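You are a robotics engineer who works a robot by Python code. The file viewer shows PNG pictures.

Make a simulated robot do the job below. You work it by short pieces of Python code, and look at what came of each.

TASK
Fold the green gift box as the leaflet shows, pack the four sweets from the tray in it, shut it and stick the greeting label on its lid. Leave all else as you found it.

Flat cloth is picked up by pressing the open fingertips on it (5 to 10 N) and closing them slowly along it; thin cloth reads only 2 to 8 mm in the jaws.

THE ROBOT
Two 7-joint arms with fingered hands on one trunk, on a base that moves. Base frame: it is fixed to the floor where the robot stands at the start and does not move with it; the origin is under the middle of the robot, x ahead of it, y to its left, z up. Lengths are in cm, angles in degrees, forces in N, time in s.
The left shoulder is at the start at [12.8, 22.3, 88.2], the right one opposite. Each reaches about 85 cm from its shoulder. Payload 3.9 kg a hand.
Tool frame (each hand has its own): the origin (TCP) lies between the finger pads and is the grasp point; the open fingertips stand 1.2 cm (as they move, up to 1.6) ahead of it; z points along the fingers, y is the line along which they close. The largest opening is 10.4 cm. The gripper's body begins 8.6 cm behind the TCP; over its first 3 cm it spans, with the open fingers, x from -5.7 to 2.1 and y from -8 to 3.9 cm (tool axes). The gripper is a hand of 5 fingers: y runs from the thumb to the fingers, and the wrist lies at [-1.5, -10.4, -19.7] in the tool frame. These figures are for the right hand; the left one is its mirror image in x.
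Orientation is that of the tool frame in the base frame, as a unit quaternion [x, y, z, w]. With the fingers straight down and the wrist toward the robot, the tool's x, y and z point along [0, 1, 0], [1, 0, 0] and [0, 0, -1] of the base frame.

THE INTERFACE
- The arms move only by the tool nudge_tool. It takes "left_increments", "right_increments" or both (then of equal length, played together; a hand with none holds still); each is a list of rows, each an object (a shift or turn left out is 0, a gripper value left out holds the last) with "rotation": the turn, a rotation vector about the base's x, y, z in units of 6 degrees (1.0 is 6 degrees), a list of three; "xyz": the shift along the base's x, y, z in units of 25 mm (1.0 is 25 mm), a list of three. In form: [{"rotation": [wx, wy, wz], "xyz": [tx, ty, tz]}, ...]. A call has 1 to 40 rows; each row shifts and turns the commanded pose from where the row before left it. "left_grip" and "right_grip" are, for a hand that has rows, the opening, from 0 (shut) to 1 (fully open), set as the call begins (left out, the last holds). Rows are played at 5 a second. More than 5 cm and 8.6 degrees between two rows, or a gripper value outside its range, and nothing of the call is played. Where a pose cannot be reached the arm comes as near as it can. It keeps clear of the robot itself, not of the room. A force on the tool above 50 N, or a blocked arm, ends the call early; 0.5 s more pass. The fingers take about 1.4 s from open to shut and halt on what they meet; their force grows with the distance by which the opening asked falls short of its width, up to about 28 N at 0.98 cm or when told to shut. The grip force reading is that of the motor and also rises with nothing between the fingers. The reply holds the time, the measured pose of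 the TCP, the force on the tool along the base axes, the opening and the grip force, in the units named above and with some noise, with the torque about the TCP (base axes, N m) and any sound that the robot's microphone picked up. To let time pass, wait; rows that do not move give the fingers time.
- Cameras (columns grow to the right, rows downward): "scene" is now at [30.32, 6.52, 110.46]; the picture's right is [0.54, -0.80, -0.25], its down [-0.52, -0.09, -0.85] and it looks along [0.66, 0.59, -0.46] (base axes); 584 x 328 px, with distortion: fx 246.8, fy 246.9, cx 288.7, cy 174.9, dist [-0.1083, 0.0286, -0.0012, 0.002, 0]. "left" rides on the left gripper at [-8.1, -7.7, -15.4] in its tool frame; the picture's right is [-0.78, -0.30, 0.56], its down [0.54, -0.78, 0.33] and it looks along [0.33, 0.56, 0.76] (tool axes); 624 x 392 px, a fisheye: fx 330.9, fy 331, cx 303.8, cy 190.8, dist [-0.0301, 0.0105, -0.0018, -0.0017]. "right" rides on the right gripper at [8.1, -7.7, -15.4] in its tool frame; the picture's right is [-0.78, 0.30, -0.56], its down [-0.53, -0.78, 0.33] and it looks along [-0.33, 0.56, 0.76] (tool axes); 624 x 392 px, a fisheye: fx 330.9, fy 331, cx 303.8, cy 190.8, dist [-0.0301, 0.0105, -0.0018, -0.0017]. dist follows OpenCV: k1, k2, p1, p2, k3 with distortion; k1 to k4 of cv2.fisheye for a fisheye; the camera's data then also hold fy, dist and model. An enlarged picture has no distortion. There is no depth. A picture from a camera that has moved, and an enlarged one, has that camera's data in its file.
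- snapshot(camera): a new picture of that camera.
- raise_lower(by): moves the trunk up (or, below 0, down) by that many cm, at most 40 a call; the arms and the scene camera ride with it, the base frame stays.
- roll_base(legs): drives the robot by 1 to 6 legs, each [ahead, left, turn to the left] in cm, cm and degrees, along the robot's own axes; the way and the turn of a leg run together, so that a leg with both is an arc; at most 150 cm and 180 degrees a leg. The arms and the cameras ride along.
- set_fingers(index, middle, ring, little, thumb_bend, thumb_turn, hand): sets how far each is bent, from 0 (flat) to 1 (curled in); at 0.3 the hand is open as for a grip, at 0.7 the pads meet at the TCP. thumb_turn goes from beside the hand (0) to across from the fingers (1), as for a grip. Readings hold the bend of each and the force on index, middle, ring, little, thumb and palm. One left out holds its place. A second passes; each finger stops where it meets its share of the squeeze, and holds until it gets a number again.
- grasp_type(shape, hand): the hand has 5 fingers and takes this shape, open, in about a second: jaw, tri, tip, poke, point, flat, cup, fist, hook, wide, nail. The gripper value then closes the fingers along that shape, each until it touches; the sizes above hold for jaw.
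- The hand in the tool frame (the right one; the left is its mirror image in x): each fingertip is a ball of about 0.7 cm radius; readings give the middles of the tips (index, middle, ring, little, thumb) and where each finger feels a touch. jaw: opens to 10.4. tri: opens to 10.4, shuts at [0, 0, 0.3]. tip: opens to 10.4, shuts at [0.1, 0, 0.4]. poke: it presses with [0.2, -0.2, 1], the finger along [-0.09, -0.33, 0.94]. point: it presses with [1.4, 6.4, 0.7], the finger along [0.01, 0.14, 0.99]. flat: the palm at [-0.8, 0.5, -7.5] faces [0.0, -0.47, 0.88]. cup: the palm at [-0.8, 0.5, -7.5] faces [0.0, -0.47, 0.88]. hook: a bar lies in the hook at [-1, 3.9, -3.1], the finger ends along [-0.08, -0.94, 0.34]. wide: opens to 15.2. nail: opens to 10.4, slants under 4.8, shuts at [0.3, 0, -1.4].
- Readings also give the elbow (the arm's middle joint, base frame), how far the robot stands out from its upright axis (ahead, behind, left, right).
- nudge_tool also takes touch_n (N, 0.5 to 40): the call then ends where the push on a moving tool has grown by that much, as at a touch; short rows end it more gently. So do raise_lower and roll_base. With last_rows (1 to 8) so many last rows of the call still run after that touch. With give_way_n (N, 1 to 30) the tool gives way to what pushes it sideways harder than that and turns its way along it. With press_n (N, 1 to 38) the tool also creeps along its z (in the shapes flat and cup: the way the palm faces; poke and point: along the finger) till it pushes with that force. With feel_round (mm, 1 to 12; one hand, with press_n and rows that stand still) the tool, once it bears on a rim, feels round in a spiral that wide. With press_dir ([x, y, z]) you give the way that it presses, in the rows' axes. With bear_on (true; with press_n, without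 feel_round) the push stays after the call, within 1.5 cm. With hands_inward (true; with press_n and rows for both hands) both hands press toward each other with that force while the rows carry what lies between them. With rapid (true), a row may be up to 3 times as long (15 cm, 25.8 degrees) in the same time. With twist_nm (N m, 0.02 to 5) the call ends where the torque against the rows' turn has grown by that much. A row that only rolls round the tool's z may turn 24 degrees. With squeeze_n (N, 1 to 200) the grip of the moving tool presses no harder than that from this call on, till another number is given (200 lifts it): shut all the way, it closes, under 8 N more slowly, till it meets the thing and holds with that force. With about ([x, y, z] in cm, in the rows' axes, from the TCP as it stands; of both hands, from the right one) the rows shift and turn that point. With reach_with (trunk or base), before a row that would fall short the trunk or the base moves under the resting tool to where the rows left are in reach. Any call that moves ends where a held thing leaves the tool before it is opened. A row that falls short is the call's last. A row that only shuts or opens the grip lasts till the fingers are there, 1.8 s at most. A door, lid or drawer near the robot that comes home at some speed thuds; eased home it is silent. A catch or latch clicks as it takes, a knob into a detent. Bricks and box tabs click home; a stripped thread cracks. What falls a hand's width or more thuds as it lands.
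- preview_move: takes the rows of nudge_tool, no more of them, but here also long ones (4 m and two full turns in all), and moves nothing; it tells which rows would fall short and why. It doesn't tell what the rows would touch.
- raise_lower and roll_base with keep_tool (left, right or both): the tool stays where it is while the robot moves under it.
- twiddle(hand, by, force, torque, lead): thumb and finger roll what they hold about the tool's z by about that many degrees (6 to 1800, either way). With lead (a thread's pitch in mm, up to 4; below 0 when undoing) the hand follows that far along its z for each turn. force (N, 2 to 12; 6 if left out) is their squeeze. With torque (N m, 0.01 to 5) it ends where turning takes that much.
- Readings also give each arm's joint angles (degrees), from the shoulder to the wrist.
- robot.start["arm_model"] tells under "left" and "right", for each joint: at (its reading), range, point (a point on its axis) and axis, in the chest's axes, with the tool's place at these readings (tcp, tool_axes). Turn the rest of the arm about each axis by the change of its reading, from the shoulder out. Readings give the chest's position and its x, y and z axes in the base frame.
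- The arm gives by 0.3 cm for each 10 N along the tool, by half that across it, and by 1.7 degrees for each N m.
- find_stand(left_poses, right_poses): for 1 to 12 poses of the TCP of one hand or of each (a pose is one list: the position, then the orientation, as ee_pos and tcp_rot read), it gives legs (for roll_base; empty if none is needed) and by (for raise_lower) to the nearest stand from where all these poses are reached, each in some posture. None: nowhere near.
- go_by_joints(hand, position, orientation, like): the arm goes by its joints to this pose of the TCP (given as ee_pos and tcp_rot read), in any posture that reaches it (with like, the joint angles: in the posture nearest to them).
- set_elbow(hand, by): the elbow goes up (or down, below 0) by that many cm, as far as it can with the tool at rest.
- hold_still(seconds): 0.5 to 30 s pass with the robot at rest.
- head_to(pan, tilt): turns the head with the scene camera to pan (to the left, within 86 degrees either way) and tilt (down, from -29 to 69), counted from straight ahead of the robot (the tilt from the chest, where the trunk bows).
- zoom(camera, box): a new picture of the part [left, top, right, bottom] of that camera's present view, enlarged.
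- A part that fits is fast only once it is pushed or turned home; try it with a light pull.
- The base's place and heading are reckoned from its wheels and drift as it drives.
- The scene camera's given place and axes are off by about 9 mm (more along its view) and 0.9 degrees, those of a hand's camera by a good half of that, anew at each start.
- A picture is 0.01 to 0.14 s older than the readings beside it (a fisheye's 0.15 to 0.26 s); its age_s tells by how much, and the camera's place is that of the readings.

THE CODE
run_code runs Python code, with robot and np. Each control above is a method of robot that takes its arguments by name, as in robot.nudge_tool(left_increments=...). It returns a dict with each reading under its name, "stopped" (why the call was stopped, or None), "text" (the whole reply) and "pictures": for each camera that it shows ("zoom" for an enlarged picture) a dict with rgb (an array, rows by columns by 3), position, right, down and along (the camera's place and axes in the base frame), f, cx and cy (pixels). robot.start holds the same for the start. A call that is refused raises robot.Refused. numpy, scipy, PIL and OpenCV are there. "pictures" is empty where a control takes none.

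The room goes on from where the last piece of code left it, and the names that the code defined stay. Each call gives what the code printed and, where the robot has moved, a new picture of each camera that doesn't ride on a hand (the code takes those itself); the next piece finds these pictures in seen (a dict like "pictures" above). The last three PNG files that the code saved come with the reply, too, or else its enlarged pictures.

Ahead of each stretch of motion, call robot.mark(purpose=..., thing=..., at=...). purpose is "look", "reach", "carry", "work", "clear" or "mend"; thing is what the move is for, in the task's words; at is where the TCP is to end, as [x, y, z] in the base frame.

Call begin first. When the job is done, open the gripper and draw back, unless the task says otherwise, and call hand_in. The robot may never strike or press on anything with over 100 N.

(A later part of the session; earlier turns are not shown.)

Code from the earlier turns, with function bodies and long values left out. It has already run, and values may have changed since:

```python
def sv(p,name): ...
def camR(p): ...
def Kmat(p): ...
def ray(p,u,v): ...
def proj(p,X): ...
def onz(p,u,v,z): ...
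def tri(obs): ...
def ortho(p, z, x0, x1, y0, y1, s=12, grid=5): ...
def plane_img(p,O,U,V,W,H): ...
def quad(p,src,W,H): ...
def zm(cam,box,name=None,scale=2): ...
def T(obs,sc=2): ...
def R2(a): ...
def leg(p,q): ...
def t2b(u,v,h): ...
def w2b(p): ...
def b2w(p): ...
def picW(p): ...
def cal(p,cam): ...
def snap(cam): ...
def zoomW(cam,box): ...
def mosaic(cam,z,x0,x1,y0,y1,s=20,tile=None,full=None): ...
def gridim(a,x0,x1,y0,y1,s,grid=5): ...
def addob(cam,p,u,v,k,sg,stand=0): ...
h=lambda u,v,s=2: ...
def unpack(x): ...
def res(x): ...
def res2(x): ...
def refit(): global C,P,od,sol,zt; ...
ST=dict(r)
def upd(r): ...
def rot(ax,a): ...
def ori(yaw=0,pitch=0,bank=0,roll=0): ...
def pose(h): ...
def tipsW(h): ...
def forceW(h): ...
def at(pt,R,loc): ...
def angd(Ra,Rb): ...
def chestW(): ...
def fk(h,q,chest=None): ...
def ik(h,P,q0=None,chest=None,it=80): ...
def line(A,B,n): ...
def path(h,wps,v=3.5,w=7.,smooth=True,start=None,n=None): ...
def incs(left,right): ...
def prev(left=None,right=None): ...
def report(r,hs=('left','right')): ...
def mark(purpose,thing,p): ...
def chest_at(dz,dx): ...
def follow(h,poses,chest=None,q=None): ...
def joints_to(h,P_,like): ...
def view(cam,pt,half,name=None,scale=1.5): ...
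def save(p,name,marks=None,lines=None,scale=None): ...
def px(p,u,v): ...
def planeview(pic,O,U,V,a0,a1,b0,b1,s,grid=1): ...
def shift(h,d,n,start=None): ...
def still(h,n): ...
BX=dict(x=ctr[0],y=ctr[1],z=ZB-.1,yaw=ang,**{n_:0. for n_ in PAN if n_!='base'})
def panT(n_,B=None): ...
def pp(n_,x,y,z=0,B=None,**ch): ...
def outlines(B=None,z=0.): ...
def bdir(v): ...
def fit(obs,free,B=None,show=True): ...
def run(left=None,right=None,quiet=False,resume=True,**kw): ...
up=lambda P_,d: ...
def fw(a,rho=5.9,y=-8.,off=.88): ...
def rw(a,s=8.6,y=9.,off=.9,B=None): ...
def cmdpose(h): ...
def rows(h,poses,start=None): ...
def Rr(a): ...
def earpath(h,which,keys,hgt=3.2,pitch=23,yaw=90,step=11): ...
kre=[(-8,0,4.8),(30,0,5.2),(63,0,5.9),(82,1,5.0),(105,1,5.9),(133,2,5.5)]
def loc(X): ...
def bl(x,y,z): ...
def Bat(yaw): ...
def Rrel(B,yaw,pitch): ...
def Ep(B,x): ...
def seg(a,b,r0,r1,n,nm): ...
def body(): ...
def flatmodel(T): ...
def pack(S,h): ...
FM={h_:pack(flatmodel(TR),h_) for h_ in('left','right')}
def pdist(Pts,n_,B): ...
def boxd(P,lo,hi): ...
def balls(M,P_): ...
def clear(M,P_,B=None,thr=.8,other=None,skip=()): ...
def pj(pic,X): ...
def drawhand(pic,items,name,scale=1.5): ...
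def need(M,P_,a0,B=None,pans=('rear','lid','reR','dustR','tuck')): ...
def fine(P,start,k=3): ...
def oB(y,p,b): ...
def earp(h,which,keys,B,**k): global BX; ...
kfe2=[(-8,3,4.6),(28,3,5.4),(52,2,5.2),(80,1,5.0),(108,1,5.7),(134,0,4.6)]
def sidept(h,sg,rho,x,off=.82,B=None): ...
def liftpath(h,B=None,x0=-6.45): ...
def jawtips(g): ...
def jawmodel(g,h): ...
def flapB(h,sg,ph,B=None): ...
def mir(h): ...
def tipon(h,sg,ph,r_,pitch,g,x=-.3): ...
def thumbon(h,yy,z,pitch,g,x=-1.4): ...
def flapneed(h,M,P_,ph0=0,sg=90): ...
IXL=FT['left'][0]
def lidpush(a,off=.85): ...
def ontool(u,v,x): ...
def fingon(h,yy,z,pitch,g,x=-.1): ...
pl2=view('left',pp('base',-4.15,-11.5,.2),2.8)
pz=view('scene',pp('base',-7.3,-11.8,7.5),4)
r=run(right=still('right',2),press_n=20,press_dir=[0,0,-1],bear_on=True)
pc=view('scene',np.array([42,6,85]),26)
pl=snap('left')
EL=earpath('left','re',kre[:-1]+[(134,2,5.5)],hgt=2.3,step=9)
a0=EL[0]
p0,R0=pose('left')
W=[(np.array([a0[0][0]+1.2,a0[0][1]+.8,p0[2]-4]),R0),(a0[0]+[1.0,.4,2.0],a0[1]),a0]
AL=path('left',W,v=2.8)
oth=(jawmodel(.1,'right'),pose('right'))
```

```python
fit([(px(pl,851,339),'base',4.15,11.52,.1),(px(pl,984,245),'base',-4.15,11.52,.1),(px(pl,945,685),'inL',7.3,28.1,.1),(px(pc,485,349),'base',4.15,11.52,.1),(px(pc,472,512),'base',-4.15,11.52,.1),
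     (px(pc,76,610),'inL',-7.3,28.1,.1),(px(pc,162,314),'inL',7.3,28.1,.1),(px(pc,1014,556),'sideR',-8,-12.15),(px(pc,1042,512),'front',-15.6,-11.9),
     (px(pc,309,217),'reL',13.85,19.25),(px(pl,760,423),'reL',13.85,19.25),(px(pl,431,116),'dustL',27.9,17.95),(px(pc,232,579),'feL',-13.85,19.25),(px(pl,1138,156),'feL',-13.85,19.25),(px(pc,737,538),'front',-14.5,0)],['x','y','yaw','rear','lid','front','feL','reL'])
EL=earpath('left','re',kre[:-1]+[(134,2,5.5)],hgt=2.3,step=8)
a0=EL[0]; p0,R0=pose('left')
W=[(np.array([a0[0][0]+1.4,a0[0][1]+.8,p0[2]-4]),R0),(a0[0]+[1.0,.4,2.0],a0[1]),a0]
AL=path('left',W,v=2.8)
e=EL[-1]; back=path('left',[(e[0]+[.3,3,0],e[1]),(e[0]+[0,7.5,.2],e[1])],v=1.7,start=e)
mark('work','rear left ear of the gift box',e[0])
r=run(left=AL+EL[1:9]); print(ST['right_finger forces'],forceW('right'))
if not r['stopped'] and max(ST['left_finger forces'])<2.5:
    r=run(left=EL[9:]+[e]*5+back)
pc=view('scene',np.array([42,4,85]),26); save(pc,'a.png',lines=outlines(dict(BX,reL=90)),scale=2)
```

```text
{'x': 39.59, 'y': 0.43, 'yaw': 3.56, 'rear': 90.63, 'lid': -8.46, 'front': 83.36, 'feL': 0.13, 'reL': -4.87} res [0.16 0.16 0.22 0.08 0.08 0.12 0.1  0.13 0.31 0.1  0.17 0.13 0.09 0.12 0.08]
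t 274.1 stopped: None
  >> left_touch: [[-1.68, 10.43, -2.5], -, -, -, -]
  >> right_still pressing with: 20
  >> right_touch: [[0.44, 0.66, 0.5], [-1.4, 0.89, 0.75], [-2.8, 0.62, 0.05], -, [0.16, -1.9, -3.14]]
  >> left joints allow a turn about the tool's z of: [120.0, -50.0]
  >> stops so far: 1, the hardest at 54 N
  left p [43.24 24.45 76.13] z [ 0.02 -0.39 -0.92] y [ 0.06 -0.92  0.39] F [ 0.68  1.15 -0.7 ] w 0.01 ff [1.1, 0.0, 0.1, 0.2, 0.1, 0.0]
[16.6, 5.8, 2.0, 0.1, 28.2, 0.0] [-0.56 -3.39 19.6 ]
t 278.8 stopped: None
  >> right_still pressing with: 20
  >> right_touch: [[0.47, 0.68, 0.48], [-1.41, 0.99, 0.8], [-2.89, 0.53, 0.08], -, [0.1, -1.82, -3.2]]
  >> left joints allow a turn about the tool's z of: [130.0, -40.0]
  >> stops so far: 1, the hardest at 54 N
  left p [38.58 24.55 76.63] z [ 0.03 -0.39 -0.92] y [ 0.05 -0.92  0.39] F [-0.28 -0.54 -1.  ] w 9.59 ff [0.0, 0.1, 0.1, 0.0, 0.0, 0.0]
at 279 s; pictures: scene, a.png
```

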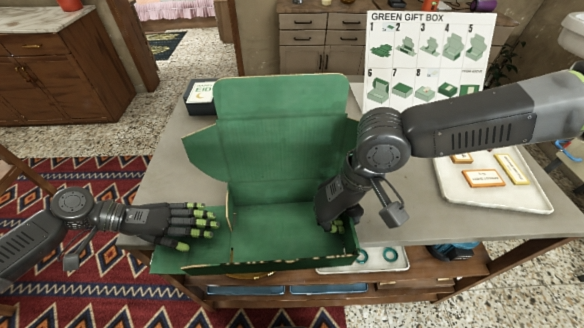

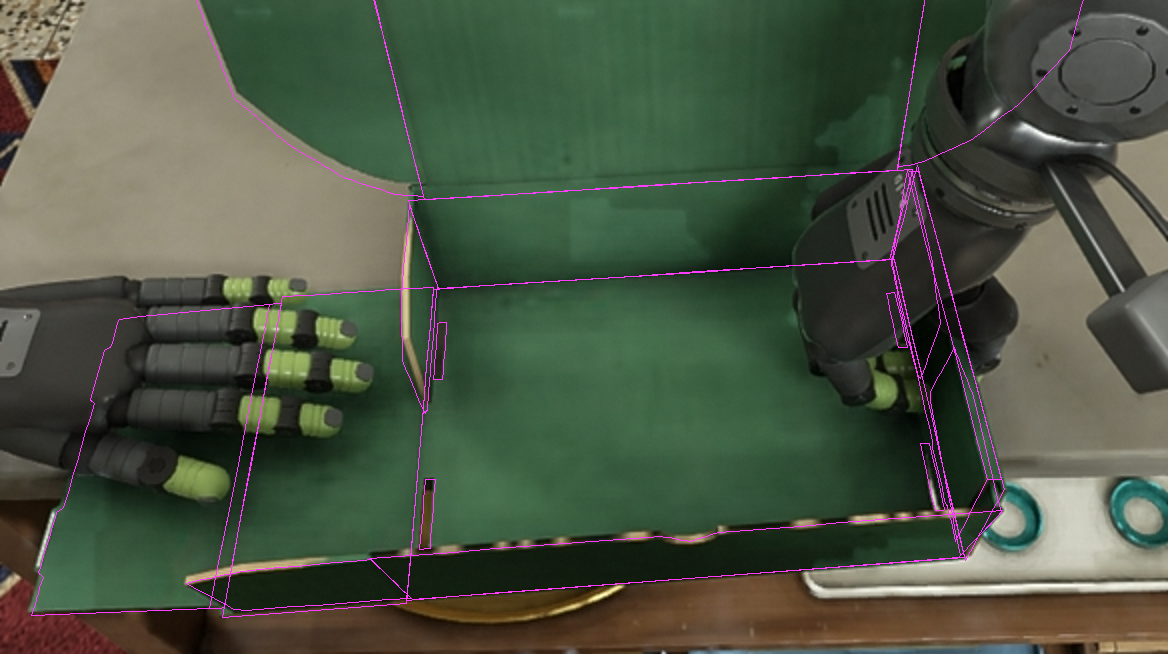

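```python
BX.update(rear=85.5,lid=-1.,reL=91.,feL=0.)
FL=earpath('left','fe',kfe2[:-1]+[(134,0,4.4)],hgt=2.3,step=8,yaw=80)
f0=FL[0]; p0,R0=pose('left'); Rz=rot('z',BX['yaw'])
W=[(p0+Rz@[-1,6.5,.5],R0),(f0[0]+Rz@[4,10.0,1.6],Rz@ori(-86,23)),(f0[0]+Rz@[-.8,7.6,1.1],f0[1]),(f0[0]+Rz@[-1.0,.6,.2],f0[1]),f0]
AL=path('left',W,v=2.8); bad=False
for x in AL:
    c_=clear(FM['left'],x,thr=.9)
    if c_: print(np.round(x[0],1),c_)
    bad|=bool(clear(FM['left'],x,thr=.3))
for x,f_ in list(zip(FL,np.linspace(-8,134,len(FL))))[-4:]: print(round(f_),np.round(x[0],1),clear(FM['left'],x,dict(BX,feL=max(f_,0)),thr=.8,other=oth))
pv=prev(left=AL+FL[1:])
if not bad and 'every row' in pv['text']:
    e=FL[-1]; back=path('left',[(e[0]+[-.5,3,0],e[1]),(e[0]+[-1.0,6.5,.6],e[1])],v=1.8,start=e)
    mark('work','front left ear of the gift box',e[0])
    r=run(left=AL+FL[1:9]); print(ST['right_finger forces'],forceW('right'))
    if not r['stopped'] and max(ST['left_finger forces'])<2.5:
        r=run(left=FL[9:]+[e]*5+back)
    pc=view('scene',np.array([40,4,85]),24); save(pc,'a.png',lines=outlines(dict(BX,feL=90)),scale=2)
    pl=snap('left'); save(pl,'b.png',lines=outlines(dict(BX,feL=90)),scale=2)
```

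```text
[22.3 20.4 76. ] ['feL/little 0.7-']
110 [33.4 19.7 77.3] ['feL/index 0.0-', 'reL/ringf 0.4-']
118 [33.6 19.1 77.2] ['feL/index 0.0-', 'reL/ringf 0.1+']
126 [33.8 18.4 77.1] ['feL/index 0.0-', 'reL/ringf 0.1-']
134 [33.9 17.6 76.9] ['front/thumbtip 0.6+', 'feL/index 0.0-', 'reL/little 0.2-']
PREVIEW every row is in reach
left fingertips at the last pose, as now bent (base frame): [[85.1, -6.3, 83.0], [85.0, -3.9, 82.9], [82.9, -2.4, 83.0], [79.8, -1.8, 83.6], [82.9, -11.1, 83.6]]
t 284.9 stopped: None
  >> left_touch: [-, [1.43, 11.42, -1.82], [3.8, 10.52, -2.37], -, -]
  >> right_still pressing with: 20
  >> right_touch: [[0.62, 0.85, 0.45], [-0.86, 0.93, 0.63], [-2.83, 0.46, 0.12], -, [0.12, -1.84, -3.11]]
  >> left joints allow a turn about the tool's z of: [180.0, -50.0]
  >> stops so far: 1, the hardest at 54 N
  left p [29.3  23.1  77.24] z [ 0.09 -0.38 -0.92] y [ 0.22 -0.89  0.39] F [-1.32  1.79 -0.1 ] w 9.59 ff [0.0, 1.0, 0.4, 0.0, 0.0, 0.0]
[21.2, 4.4, 1.5, 0.0, 29.5, 0.0] [-2.32 -1.99 19.7 ]
t 289.5 stopped: None
  >> right_still pressing with: 20
  >> right_touch: [[0.41, 0.69, 0.43], [-1.11, 0.92, 0.85], [-2.81, 0.55, 0.05], -, [0.05, -1.93, -3.25]]
  >> left joints allow a turn about the tool's z of: [160.0, -60.0]
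  >> stops so far: 1, the hardest at 54 N
  left p [32.99 23.93 77.33] z [ 0.09 -0.38 -0.92] y [ 0.21 -0.89  0.39] F [-0.32  0.31  0.2 ] w 9.59 ff [0.0, 0.0, 0.0, 0.1, 0.0, 0.1]
at 290 s; pictures: scene, a.png, b.png
```

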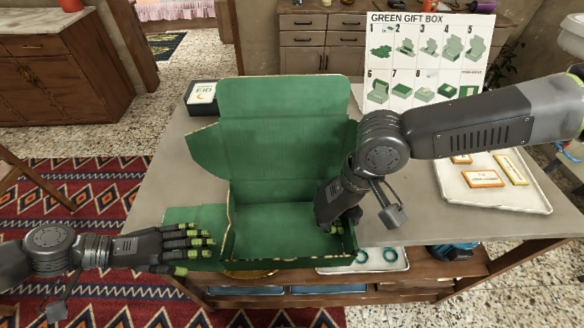

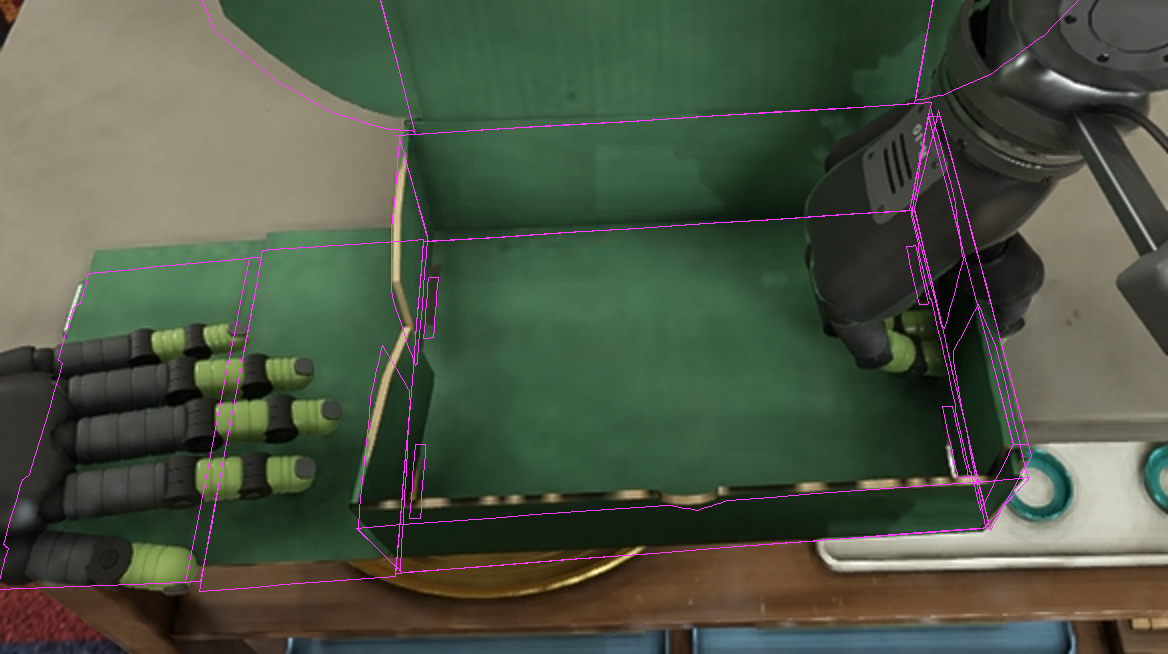

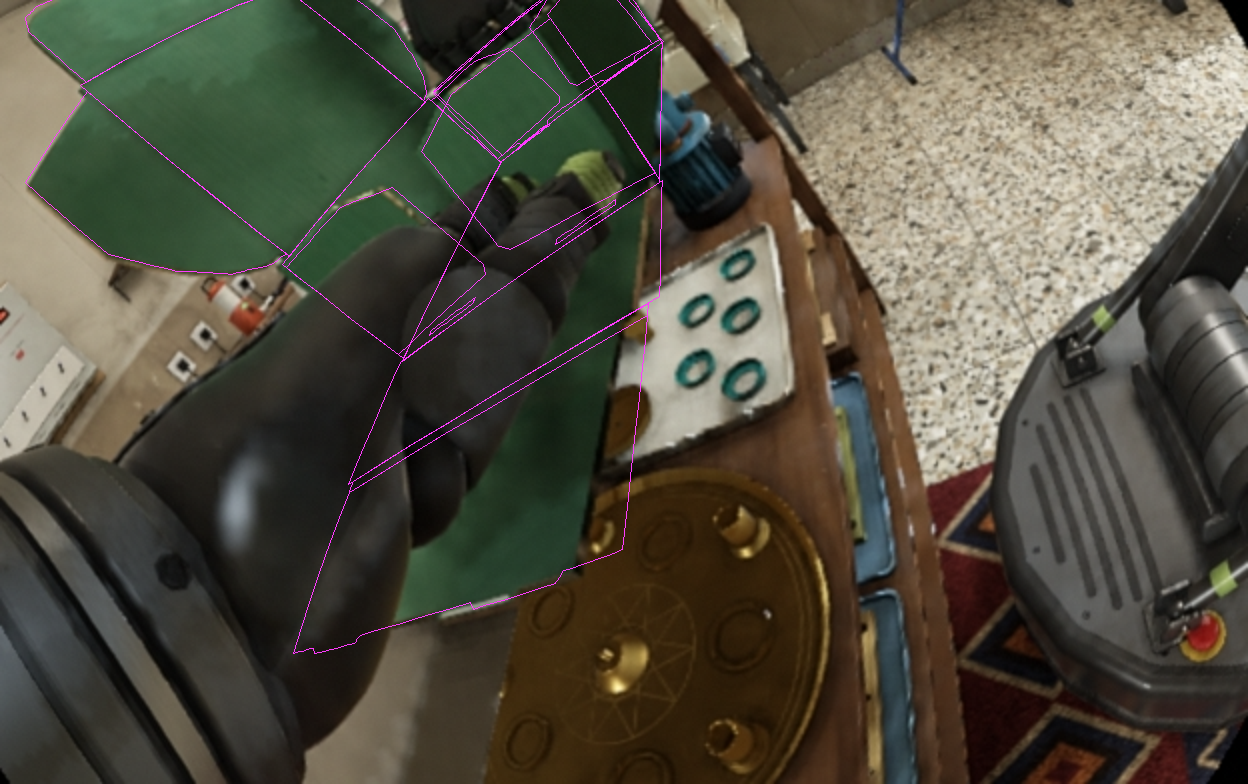

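```python
BX.update(feL=96)
fit([(px(pc,95,250),'inL',7.3,28.1,.1),(px(pc,266,234),'sideL',8,19.95,.1),(px(pc,200,565),'sideL',-8,19.95,.1),(px(pc,986,525),'sideR',-8,-12.15),(px(pc,1023,477),'front',-15.6,-11.9),(px(pc,353,507),'front',-15.6,11.9),
     (px(pc,689,499),'front',-14.5,0),(px(pc,408,329),'feL',-13.85,19.25),(px(pc,374,420),'feL',-15.05,16.75),(px(pc,397,280),'reL',13.85,19.25),(px(pc,404,120),'rear',15.65,11.9),(px(pl,579,575),'inL',-7.3,28.1,.1),(px(pl,386,190),'reL',13.85,19.25),(px(pl,284,262),'rear',15.65,11.9),(px(pl,29,187),'dustL',27.9,17.95)],
     ['x','y','yaw','rear','lid','front','feL','reL'])
Rz=rot('z',BX['yaw']); Rl=Rz@ori(-90,24)
PAD=IXL+np.array([0,-.62,-.5])*1.0     # on the index, 0.8 cm back from the tip centre
top=pp('feL',-15.1,16.1); print('ear top',loc(top))
T0=at(top+[0,0,1.3],Rl,PAD); p0,R0=pose('left')
W=[(p0+[.5,1.0,3.5],R0),(T0[0]+Rz@[0,2.5,.5],Rl),T0]
P=path('left',W,v=2.4)
for x in P: print(np.round(x[0],1),clear(FM['left'],x,thr=1.0,other=oth))
print(clear(FM['left'],(T0[0]+Rz@[.5,0,-.9],Rl),thr=1.0))
```

```text
{'x': 40.03, 'y': 0.46, 'yaw': 2.35, 'rear': 85.91, 'lid': 0.06, 'front': 80.73, 'feL': 97.25, 'reL': 92.74} res [0.2  0.11 0.14 0.08 0.21 0.4  0.29 0.22 1.24 0.19 0.16 0.14 0.2  0.48 0.15]
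ear top [-4.95 11.43  7.85]
[33.1 24.6 78.7] []
[33.3 24.9 80.2] []
[33.8 24.7 81.5] []
[34.8 23.2 82.9] []
[35.5 21.5 83.5] []
[35.6 20.1 83.4] ['feL/index 0.8-']
[35.6 18.7 83. ] ['feL/index 0.5+']
['feL/index -0.3-', 'reL/little 0.9-']
at 290 s; pictures: none, as the robot has not moved
```

```python
mark('work','front wall of the gift box',T0[0]+[0,0,-.6])
r=run(left=P)
r=run(left=still('left',4),press_n=4,press_dir=[0,0,-1],bear_on=True); print(loc(tipsW('left')))
r=run(right=still('right',4),right_grip=0.,squeeze_n=8,press_n=7,press_dir=[0,0,-1],bear_on=True); print(loc(tipsW('right')))
pz=view('scene',pp('base',-7.3,-11.8,6.5),4); save(pz,'b.png',scale=2)
pc=view('scene',np.array([40,2,85]),22); save(pc,'a.png',lines=outlines(BX),scale=2)
```

```text
t 292.1 stopped: None
  >> right_still pressing with: 20
  >> right_touch: [[0.52, 0.72, 0.41], [-1.03, 0.86, 0.76], [-2.84, 0.59, 0.1], -, [0.12, -1.83, -3.17]]
  >> left joints allow a turn about the tool's z of: [160.0, -30.0]
  >> stops so far: 1, the hardest at 54 N
  left p [35.34 18.62 82.94] z [ 0.02 -0.4  -0.92] y [ 0.04 -0.91  0.4 ] F [-0.16  0.47 -0.2 ] w 9.59 ff [0.0, 0.0, 0.1, 0.0, 0.0, 0.1]
t 293.3 stopped: None
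  >> left_mean force: [-0.41, 0.07, 0.19]
  >> left_still pressing with: 4
  >> right_mean force: [2.46, -1.4, 19.62]
  >> right_still pressing with: 20
  >> right_touch: [[0.51, 0.84, 0.42], [-1.16, 0.93, 0.85], [-2.82, 0.51, 0.16], -, [0.04, -1.84, -3.25]]
  >> left joints allow a turn about the tool's z of: [160.0, -30.0]
  >> stops so far: 1, the hardest at 54 N
  left p [35.38 18.69 82.35] z [ 0.02 -0.4  -0.92] y [ 0.04 -0.92  0.4 ] F [-0.1   0.03  0.9 ] w 9.59 ff [0.0, 0.1, 0.0, 0.1, 0.0, 0.2]
[[-5.17 10.64  8.27]
 [-2.84  9.53  8.26]
 [-0.76 10.38  8.35]
 [ 1.62 12.95  8.48]
 [-8.   15.08  8.71]]
t 294.7 stopped: None
  >> left_mean force: [-0.15, 0.12, 1.11]
  >> left_still pressing with: 4
  >> left_touch: [[-1.27, 8.84, -2.97], -, -, -, -]
  >> right_mean force: [0.3, -0.92, 12.16]
  >> right_still pressing with: 7
  >> right_touch: [[0.6, 0.92, 0.53], -, [-2.73, 0.76, 0.23], -, [0.06, -2.05, -3.49]]
  >> right joints allow a turn about the tool's z of: [160.0, -170.0]
  >> stops so far: 1, the hardest at 54 N
  right p [ 38.93 -11.63  83.74] z [ 0.03 -0.43 -0.9 ] y [-0.04  0.9  -0.43] F [-0.22  0.28  6.9 ] w 1.89 ff [7.2, 0.0, 1.3, 0.1, 8.0, 0.1]
[[ -2.12 -11.03   2.66]
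 [ -0.52 -10.73   2.61]
 [  1.18 -11.     3.01]
 [  2.64 -10.11   3.95]
 [ -1.64 -13.06   3.93]]
at 295 s; pictures: scene, b.png, a.png
```

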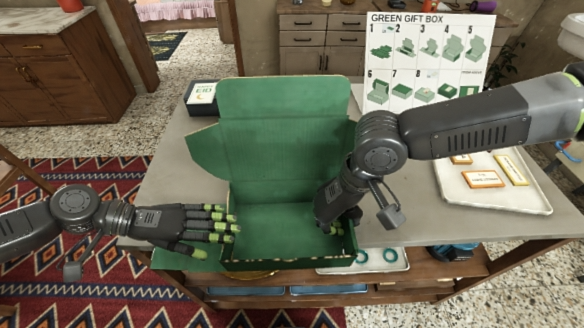

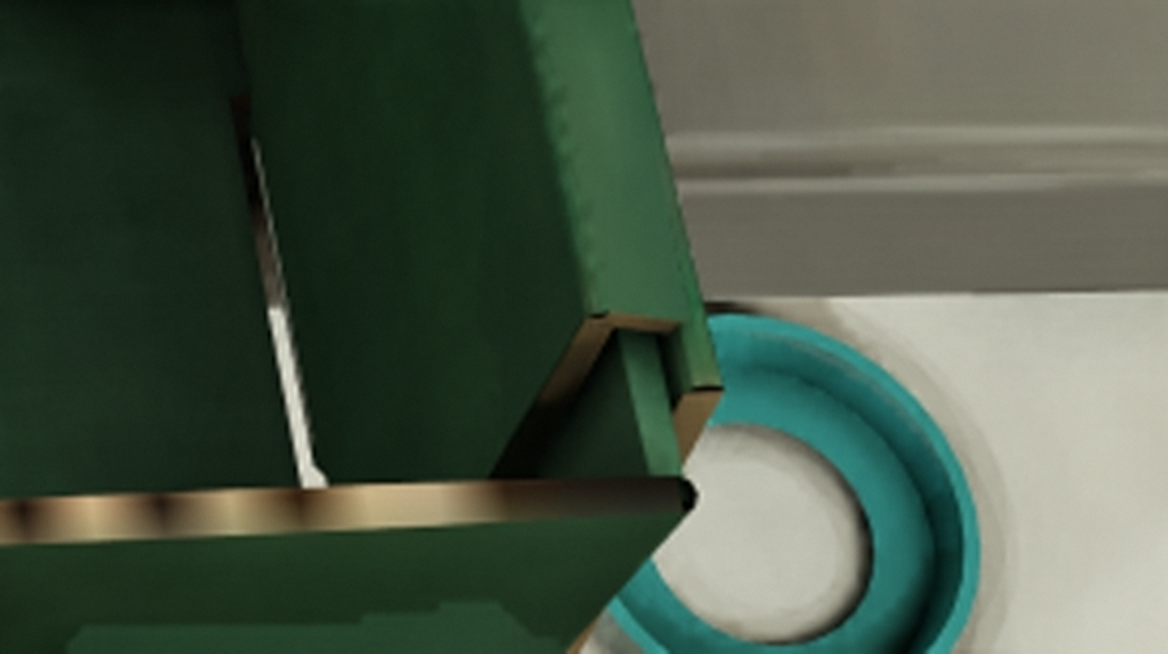

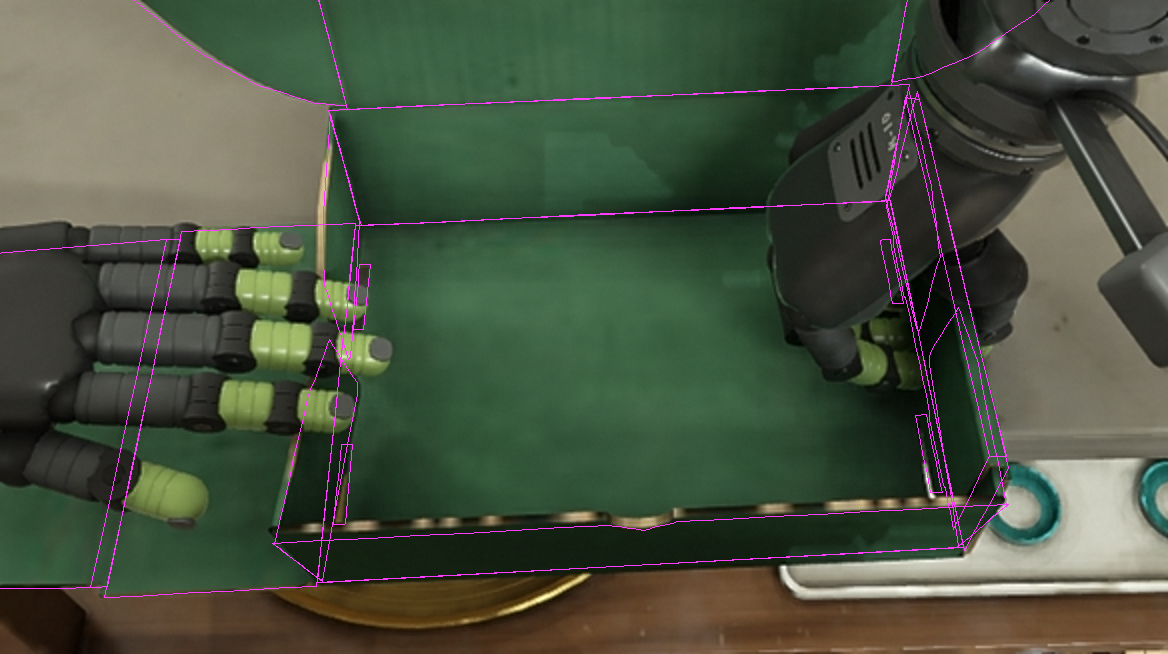

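```python
p0,R0=pose('left'); Rz=rot('z',BX['yaw'])
r=run(left=[(p0,R0)]*3+line((p0,R0),(p0+Rz@[.55,.15,0],R0),4)+[(p0+Rz@[.55,.15,0],R0)]*2,press_n=6,press_dir=[0,0,-1],bear_on=True); print(loc(tipsW('left')),ST['right_finger forces'])
pz=view('scene',pp('base',-7.3,-11.8,6.5),4); save(pz,'b.png',scale=2)
pc=view('scene',np.array([40,2,85]),22); save(pc,'a.png',lines=outlines(BX),scale=2)
```

```text
t 296.7 stopped: None
  >> left_mean force: [-0.1, 0.61, 4.72]
  >> left_still pressing with: 6
  >> left_touch: [[-1.27, 8.45, -2.82], -, -, -, -]
  >> right_mean force: [-0.52, -0.33, 7.29]
  >> right_still pressing with: 7
  >> right_touch: [[0.59, 0.91, 0.46], -, [-2.78, 0.7, 0.19], -, [0.09, -2.09, -3.72]]
  >> left joints allow a turn about the tool's z of: [150.0, -30.0]
  >> stops so far: 1, the hardest at 54 N
  left p [36.08 18.79 81.39] z [ 0.02 -0.41 -0.91] y [ 0.04 -0.91  0.41] F [ 0.14 -1.2   5.3 ] w 9.62 ff [4.8, 0.0, 0.1, 0.1, 0.0, 0.1]
[[-4.42 10.71  7.35]
 [-2.14  9.67  7.4 ]
 [-0.05 10.52  7.48]
 [ 2.33 13.08  7.57]
 [-7.29 15.23  7.79]] [6.4, 0.1, 1.3, 0.2, 7.5, 0.0]
at 297 s; pictures: scene, b.png, a.png
```

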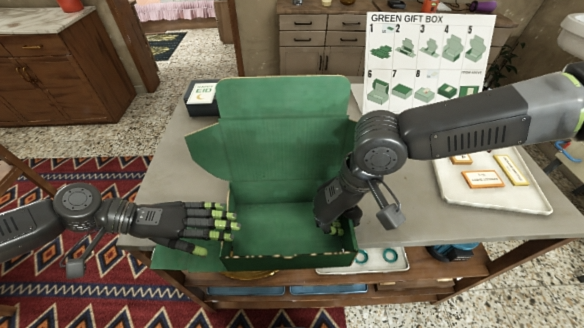

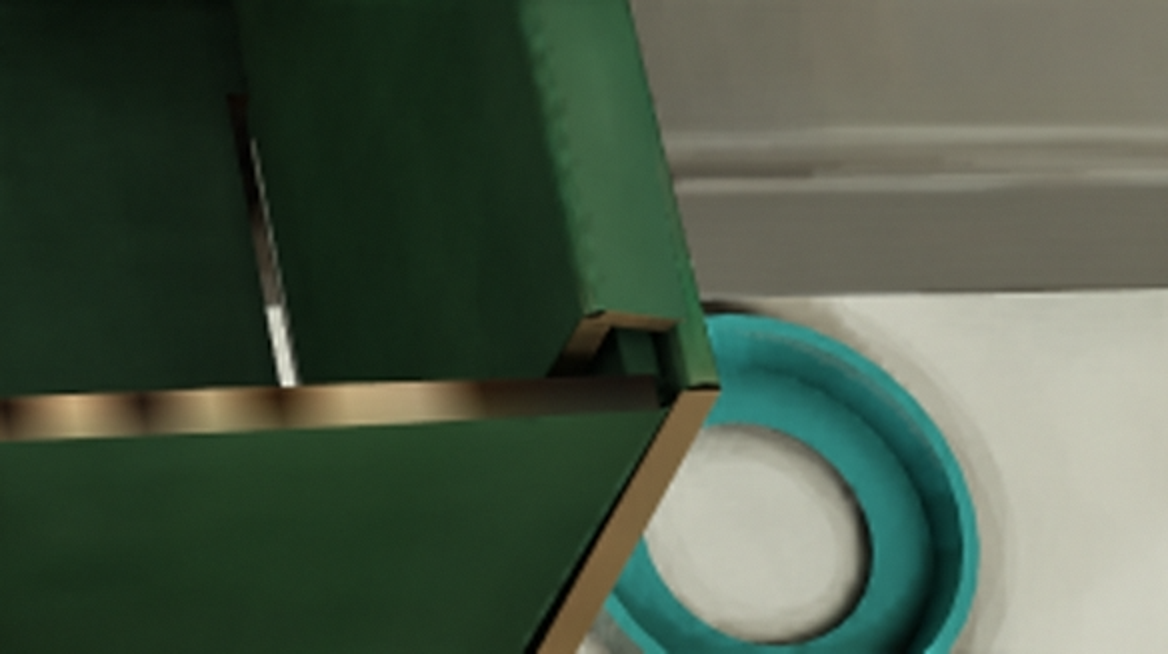

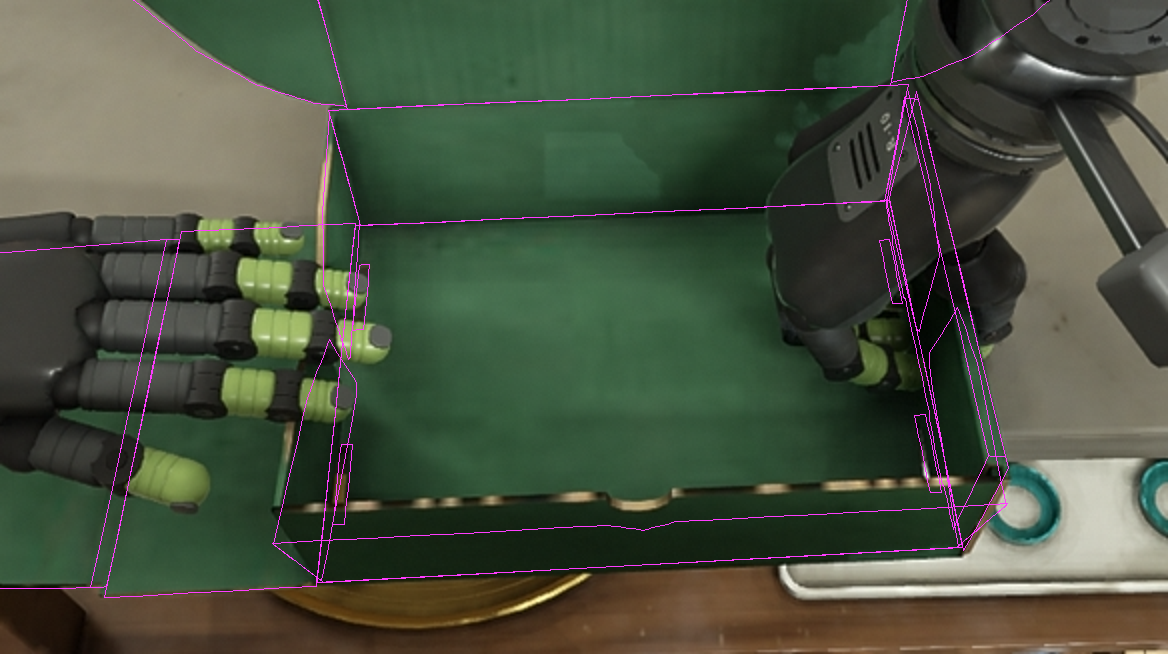

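```python
mark('work','right inner wall of the gift box',pose('right')[0])
r=run(right=still('right',6),right_grip=0.,squeeze_n=14,press_n=18,press_dir=[0,0,-1]); print(loc(tipsW('right')))
pz=view('scene',pp('base',-7.3,-11.8,6.5),4); save(pz,'a.png',scale=2)
r=run(right=shift('right',[0,0,.7],2)+[up(pose('right'),np.array([0,0,.7]))]*3,right_grip=.28,squeeze_n=200); print(loc(tipsW('right')))
pz=view('scene',pp('base',-7.3,-11.8,6.5),4); save(pz,'b.png',scale=2)
pc=view('scene',np.array([40,-4,85]),18); save(pc,'c.png',scale=2)
```

```text
t 298.5 stopped: None
  >> left_mean force: [-0.13, 0.5, 3.74]
  >> left_still pressing with: 6
  >> left_touch: [[-1.18, 8.67, -3.34], -, -, -, -]
  >> right_mean force: [0.36, 0.18, 12.14]
  >> right_touch: [[0.56, 0.74, 0.44], [-1.17, 0.77, 0.47], [-2.69, 0.58, 0.14], -, [0.12, -2.26, -3.86]]
  >> right joints allow a turn about the tool's z of: [160.0, -170.0]
  >> stops so far: 1, the hardest at 54 N
  right p [ 39.   -11.46  83.2 ] z [ 0.03 -0.42 -0.91] y [-0.04  0.91 -0.42] F [-0.25 -0.45 17.3 ] w 1.76 ff [13.7, 0.7, 1.7, 0.0, 16.7, 0.0]
[[ -2.13 -10.86   2.34]
 [ -0.36 -10.65   2.14]
 [  1.18 -10.79   2.66]
 [  2.71 -10.02   3.58]
 [ -1.58 -12.83   3.32]]
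t 300.9 stopped: None
  >> left_mean force: [0.23, -0.04, 4.44]
  >> left_still pressing with: 6
  >> left_touch: [[-1.18, 8.31, -3.23], -, -, -, -]
  >> right_mean force: [-0.5, -0.3, 0.25]
  >> right_touch: [[0.64, 1.1, 0.55], -, -, -, -]
  >> right joints allow a turn about the tool's z of: [160.0, -170.0]
  >> stops so far: 1, the hardest at 54 N
  right p [ 39.15 -11.76  83.14] z [ 0.03 -0.44 -0.9 ] y [-0.04  0.9  -0.44] F [0.18 0.89 0.7 ] w 2.72 ff [0.6, 0.0, 0.1, 0.1, 0.0, 0.0]
[[ -1.98 -10.79   2.07]
 [ -0.37 -10.56   1.81]
 [  1.27 -10.64   2.24]
 [  2.87  -9.81   3.17]
 [ -1.47 -13.7    3.51]]
at 301 s; pictures: scene, a.png, b.png, c.png
```

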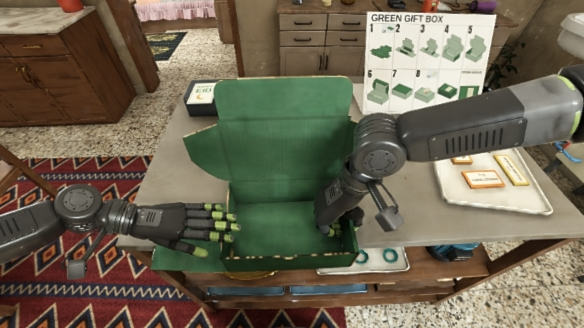

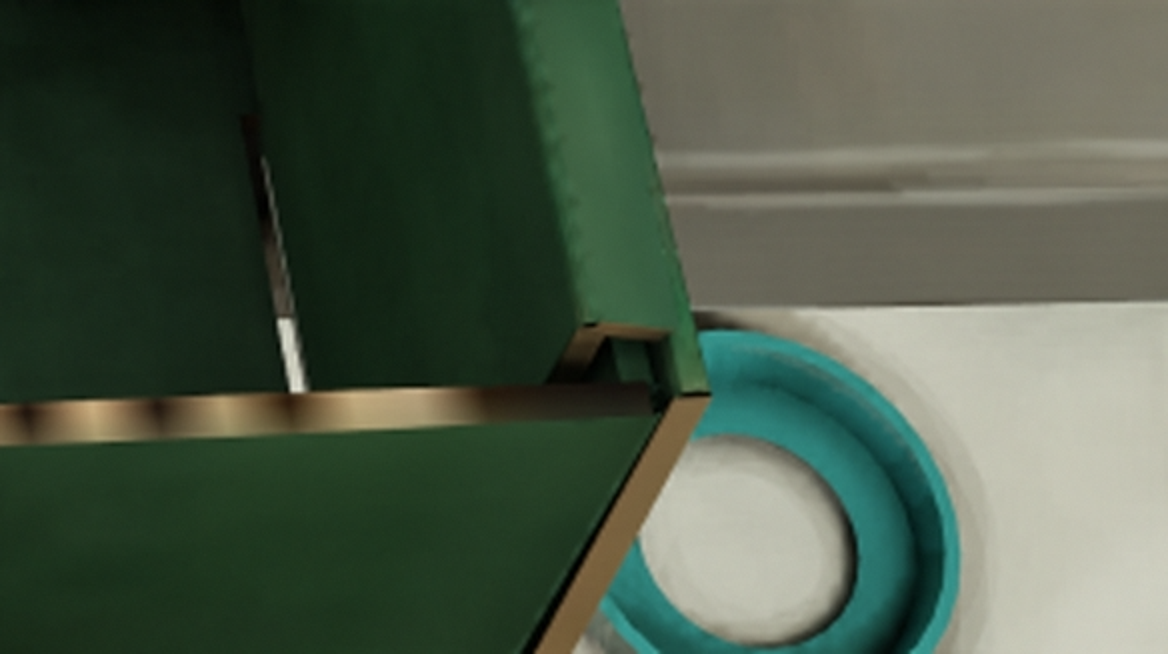

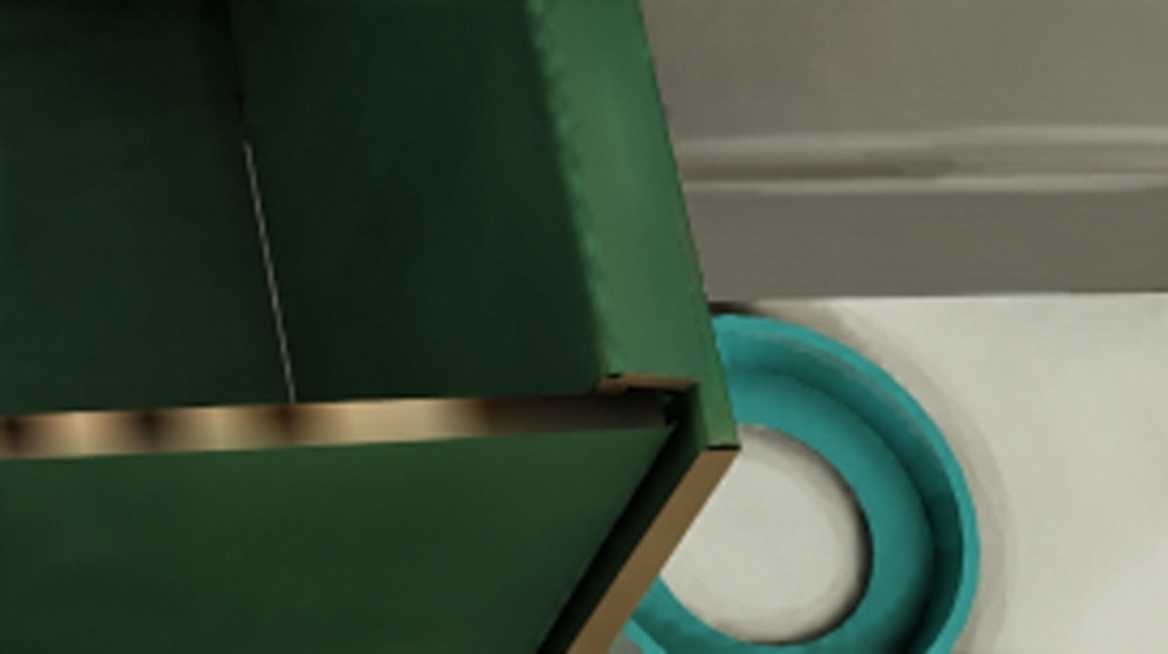

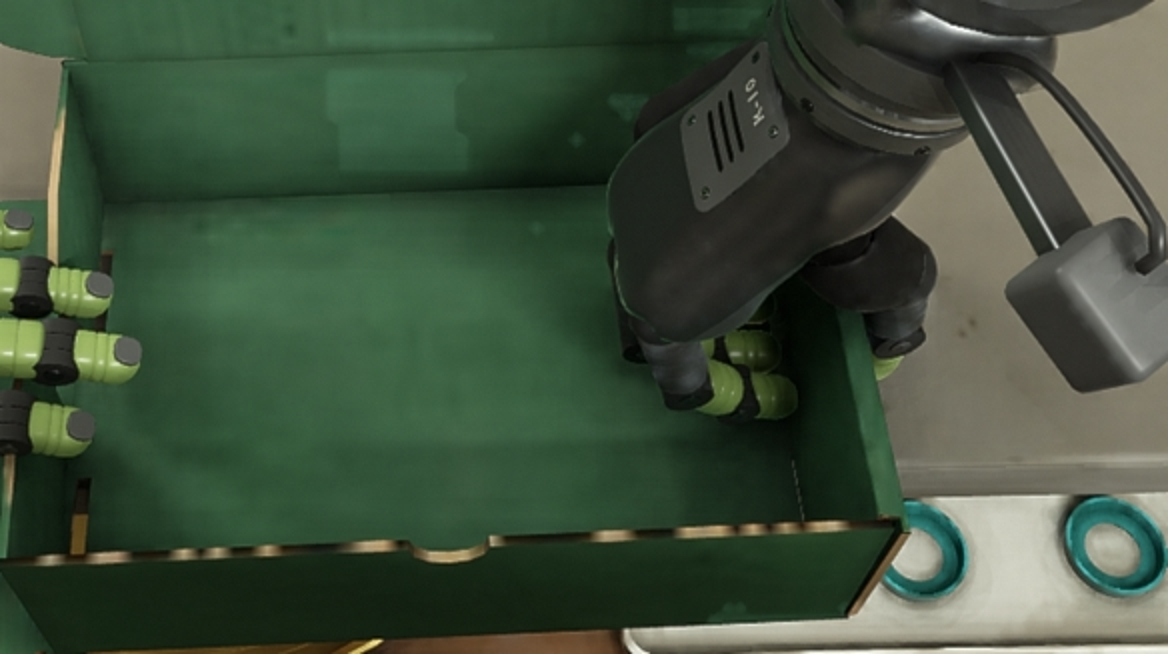

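```python
p0,R0=pose('left'); Rz=rot('z',BX['yaw'])
W=[(p0+[0,.3,2.0],R0),(p0+Rz@[-.5,4,3.0],R0)]
mark('clear','front left ear of the gift box',W[-1][0])
r=run(left=path('left',W,v=1.0)); print(ST['right_finger forces'])
pz=view('scene',pp('base',-7.3,-11.8,6.5),4); save(pz,'b.png',scale=2)
pc=view('scene',np.array([40,4,85]),26); save(pc,'a.png',lines=outlines(BX),scale=2)
pl=snap('left'); save(pl,'c.png',lines=outlines(BX),scale=2)
```

```text
t 303.9 stopped: None
  >> left joints allow a turn about the tool's z of: [150.0, -40.0]
  >> stops so far: 1, the hardest at 54 N
  left p [35.3  22.77 83.67] z [ 0.02 -0.4  -0.92] y [ 0.04 -0.91  0.4 ] F [-0.47 -0.48  0.1 ] w 0.01 ff [0.1, 0.1, 0.0, 0.0, 0.1, 0.0]
[0.2, 0.0, 0.1, 0.0, 0.0, 0.0]
at 304 s; pictures: scene, b.png, a.png, c.png
```

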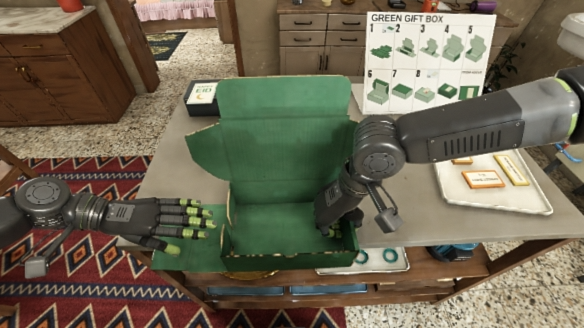

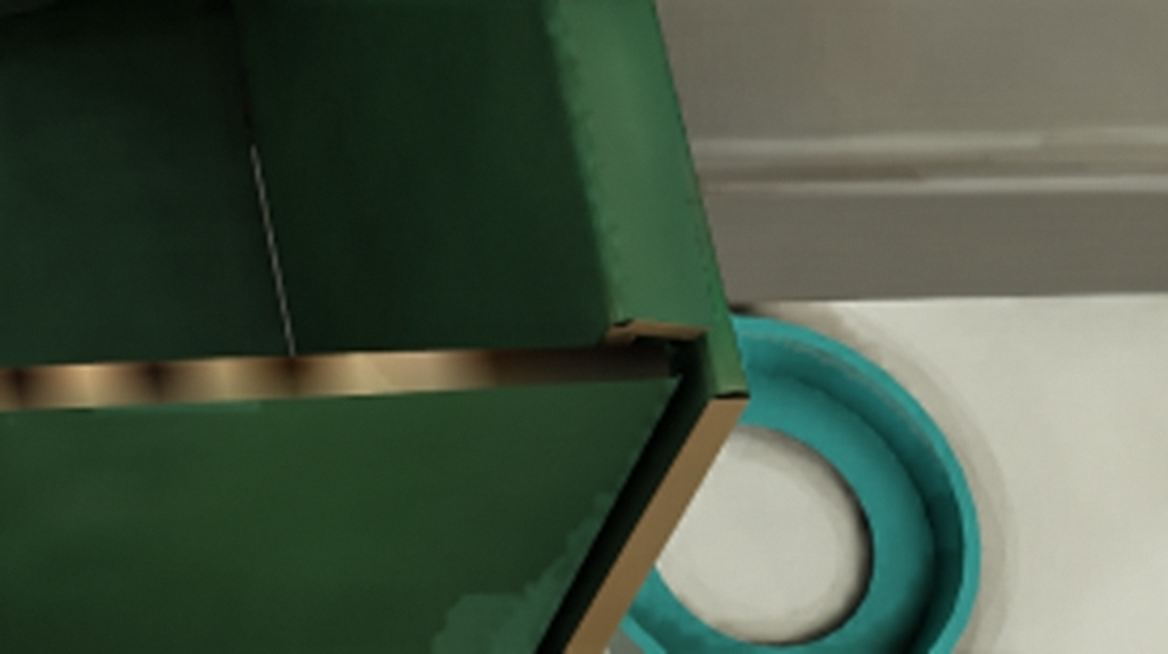

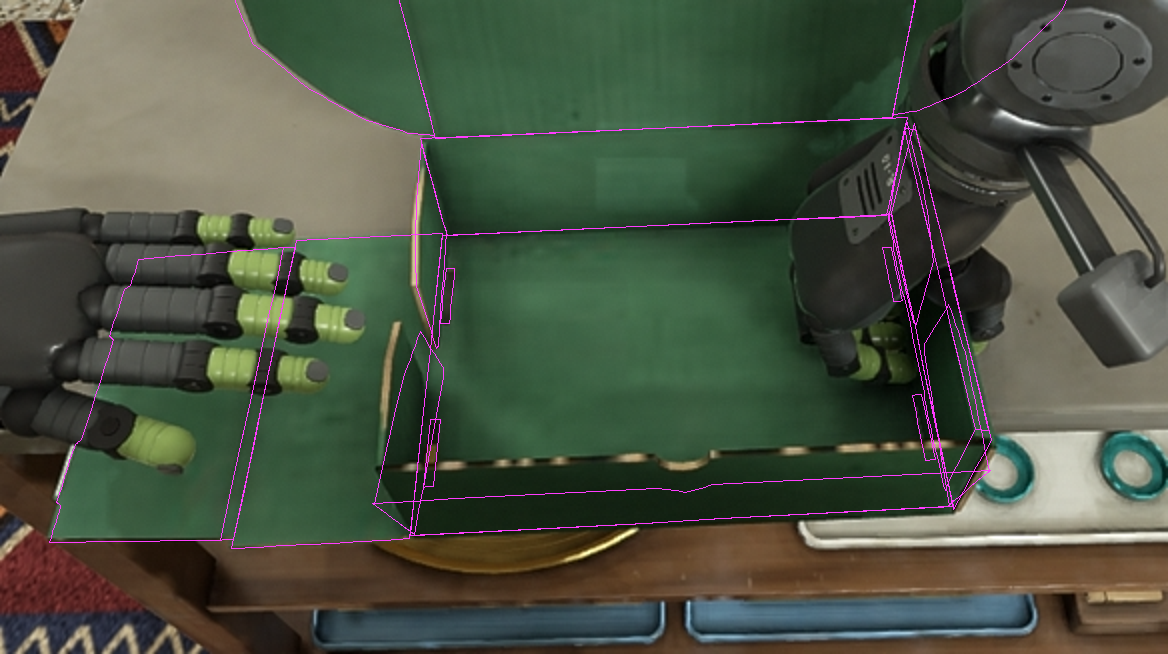

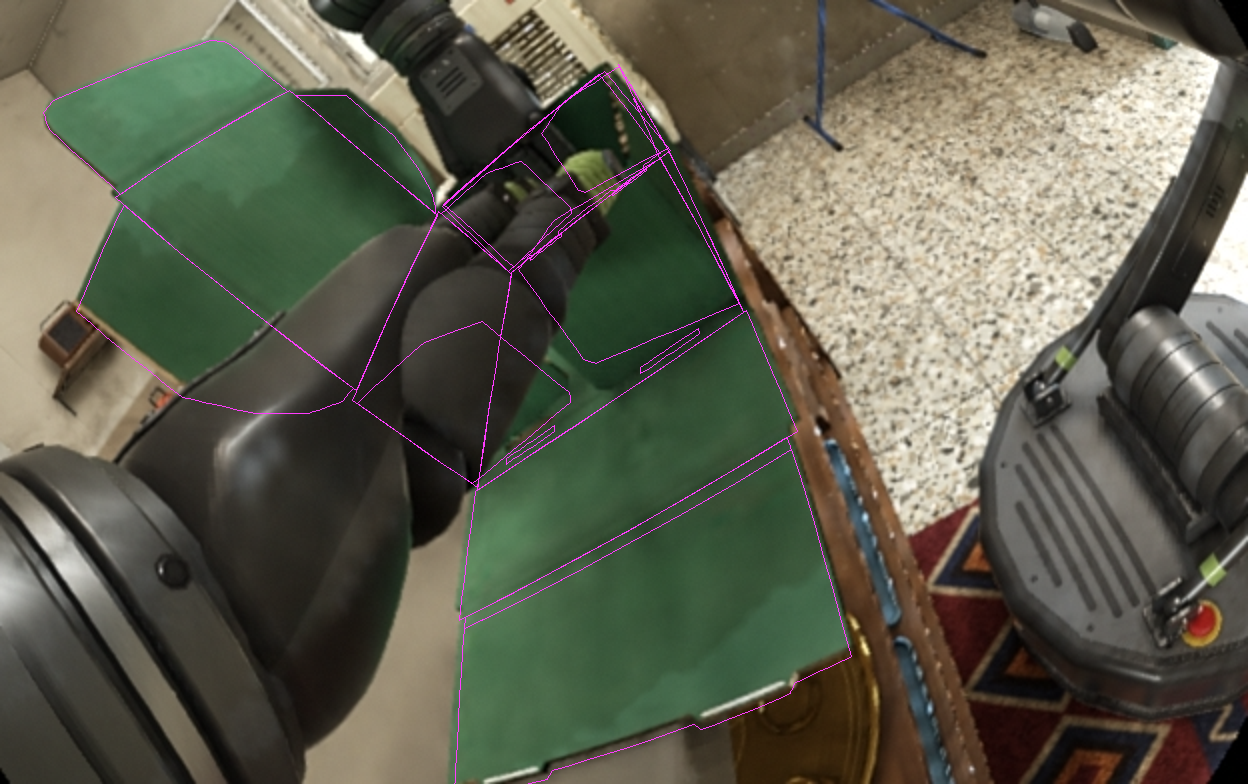

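```python
BX.update(front=91,feL=85,sideR=88,spineR=80,inR=98)
pz2=view('scene',pp('base',-4,12,4),8); save(pz2,'b.png',scale=2)
fit([(px(pc,138,254),'inL',7.3,28.1,.1),(px(pc,50,537),'inL',-7.3,28.1,.1),(px(pc,232,545),'sideL',-8,19.95,.1),(px(pc,954,510),'sideR',-8,-12.15),(px(pc,979,441),'front',-15.6,-11.9),(px(pc,378,468),'front',-15.6,11.9),
     (px(pc,684,465),'front',-14.5,0),(px(pc,397,322),'feL',-13.85,19.25),(px(pc,414,288),'reL',13.85,19.25),(px(pc,422,137),'rear',15.65,11.9),(px(pl,848,648),'inL',-7.3,28.1,.1),(px(pl,457,607),'sideL',8,19.95,.1),(px(pl,603,387),'feL',-8.3,19.15),(px(pl,76,303),'dustL',27.9,17.95)],
     ['x','y','yaw','rear','lid','front','feL','reL'])
save(pz2,'a.png',lines=outlines(BX),scale=2)
print(loc(pp('feL',-8.2,18.9)),loc(tipsW('right')))
```

```text
{'x': 40.02, 'y': 0.38, 'yaw': 2.11, 'rear': 86.12, 'lid': 1.3, 'front': 89.36, 'feL': 87.92, 'reL': 91.28} res [0.2  0.11 0.07 0.05 0.26 0.13 0.07 0.22 0.05 0.09 0.19 0.46 0.4  0.21]
[-0.88 12.22  0.41] [[ -2.05 -10.79   1.8 ]
 [ -0.45 -10.56   1.54]
 [  1.19 -10.63   1.97]
 [  2.79  -9.79   2.9 ]
 [ -1.54 -13.7    3.24]]
at 304 s; pictures: b.png, a.png
```

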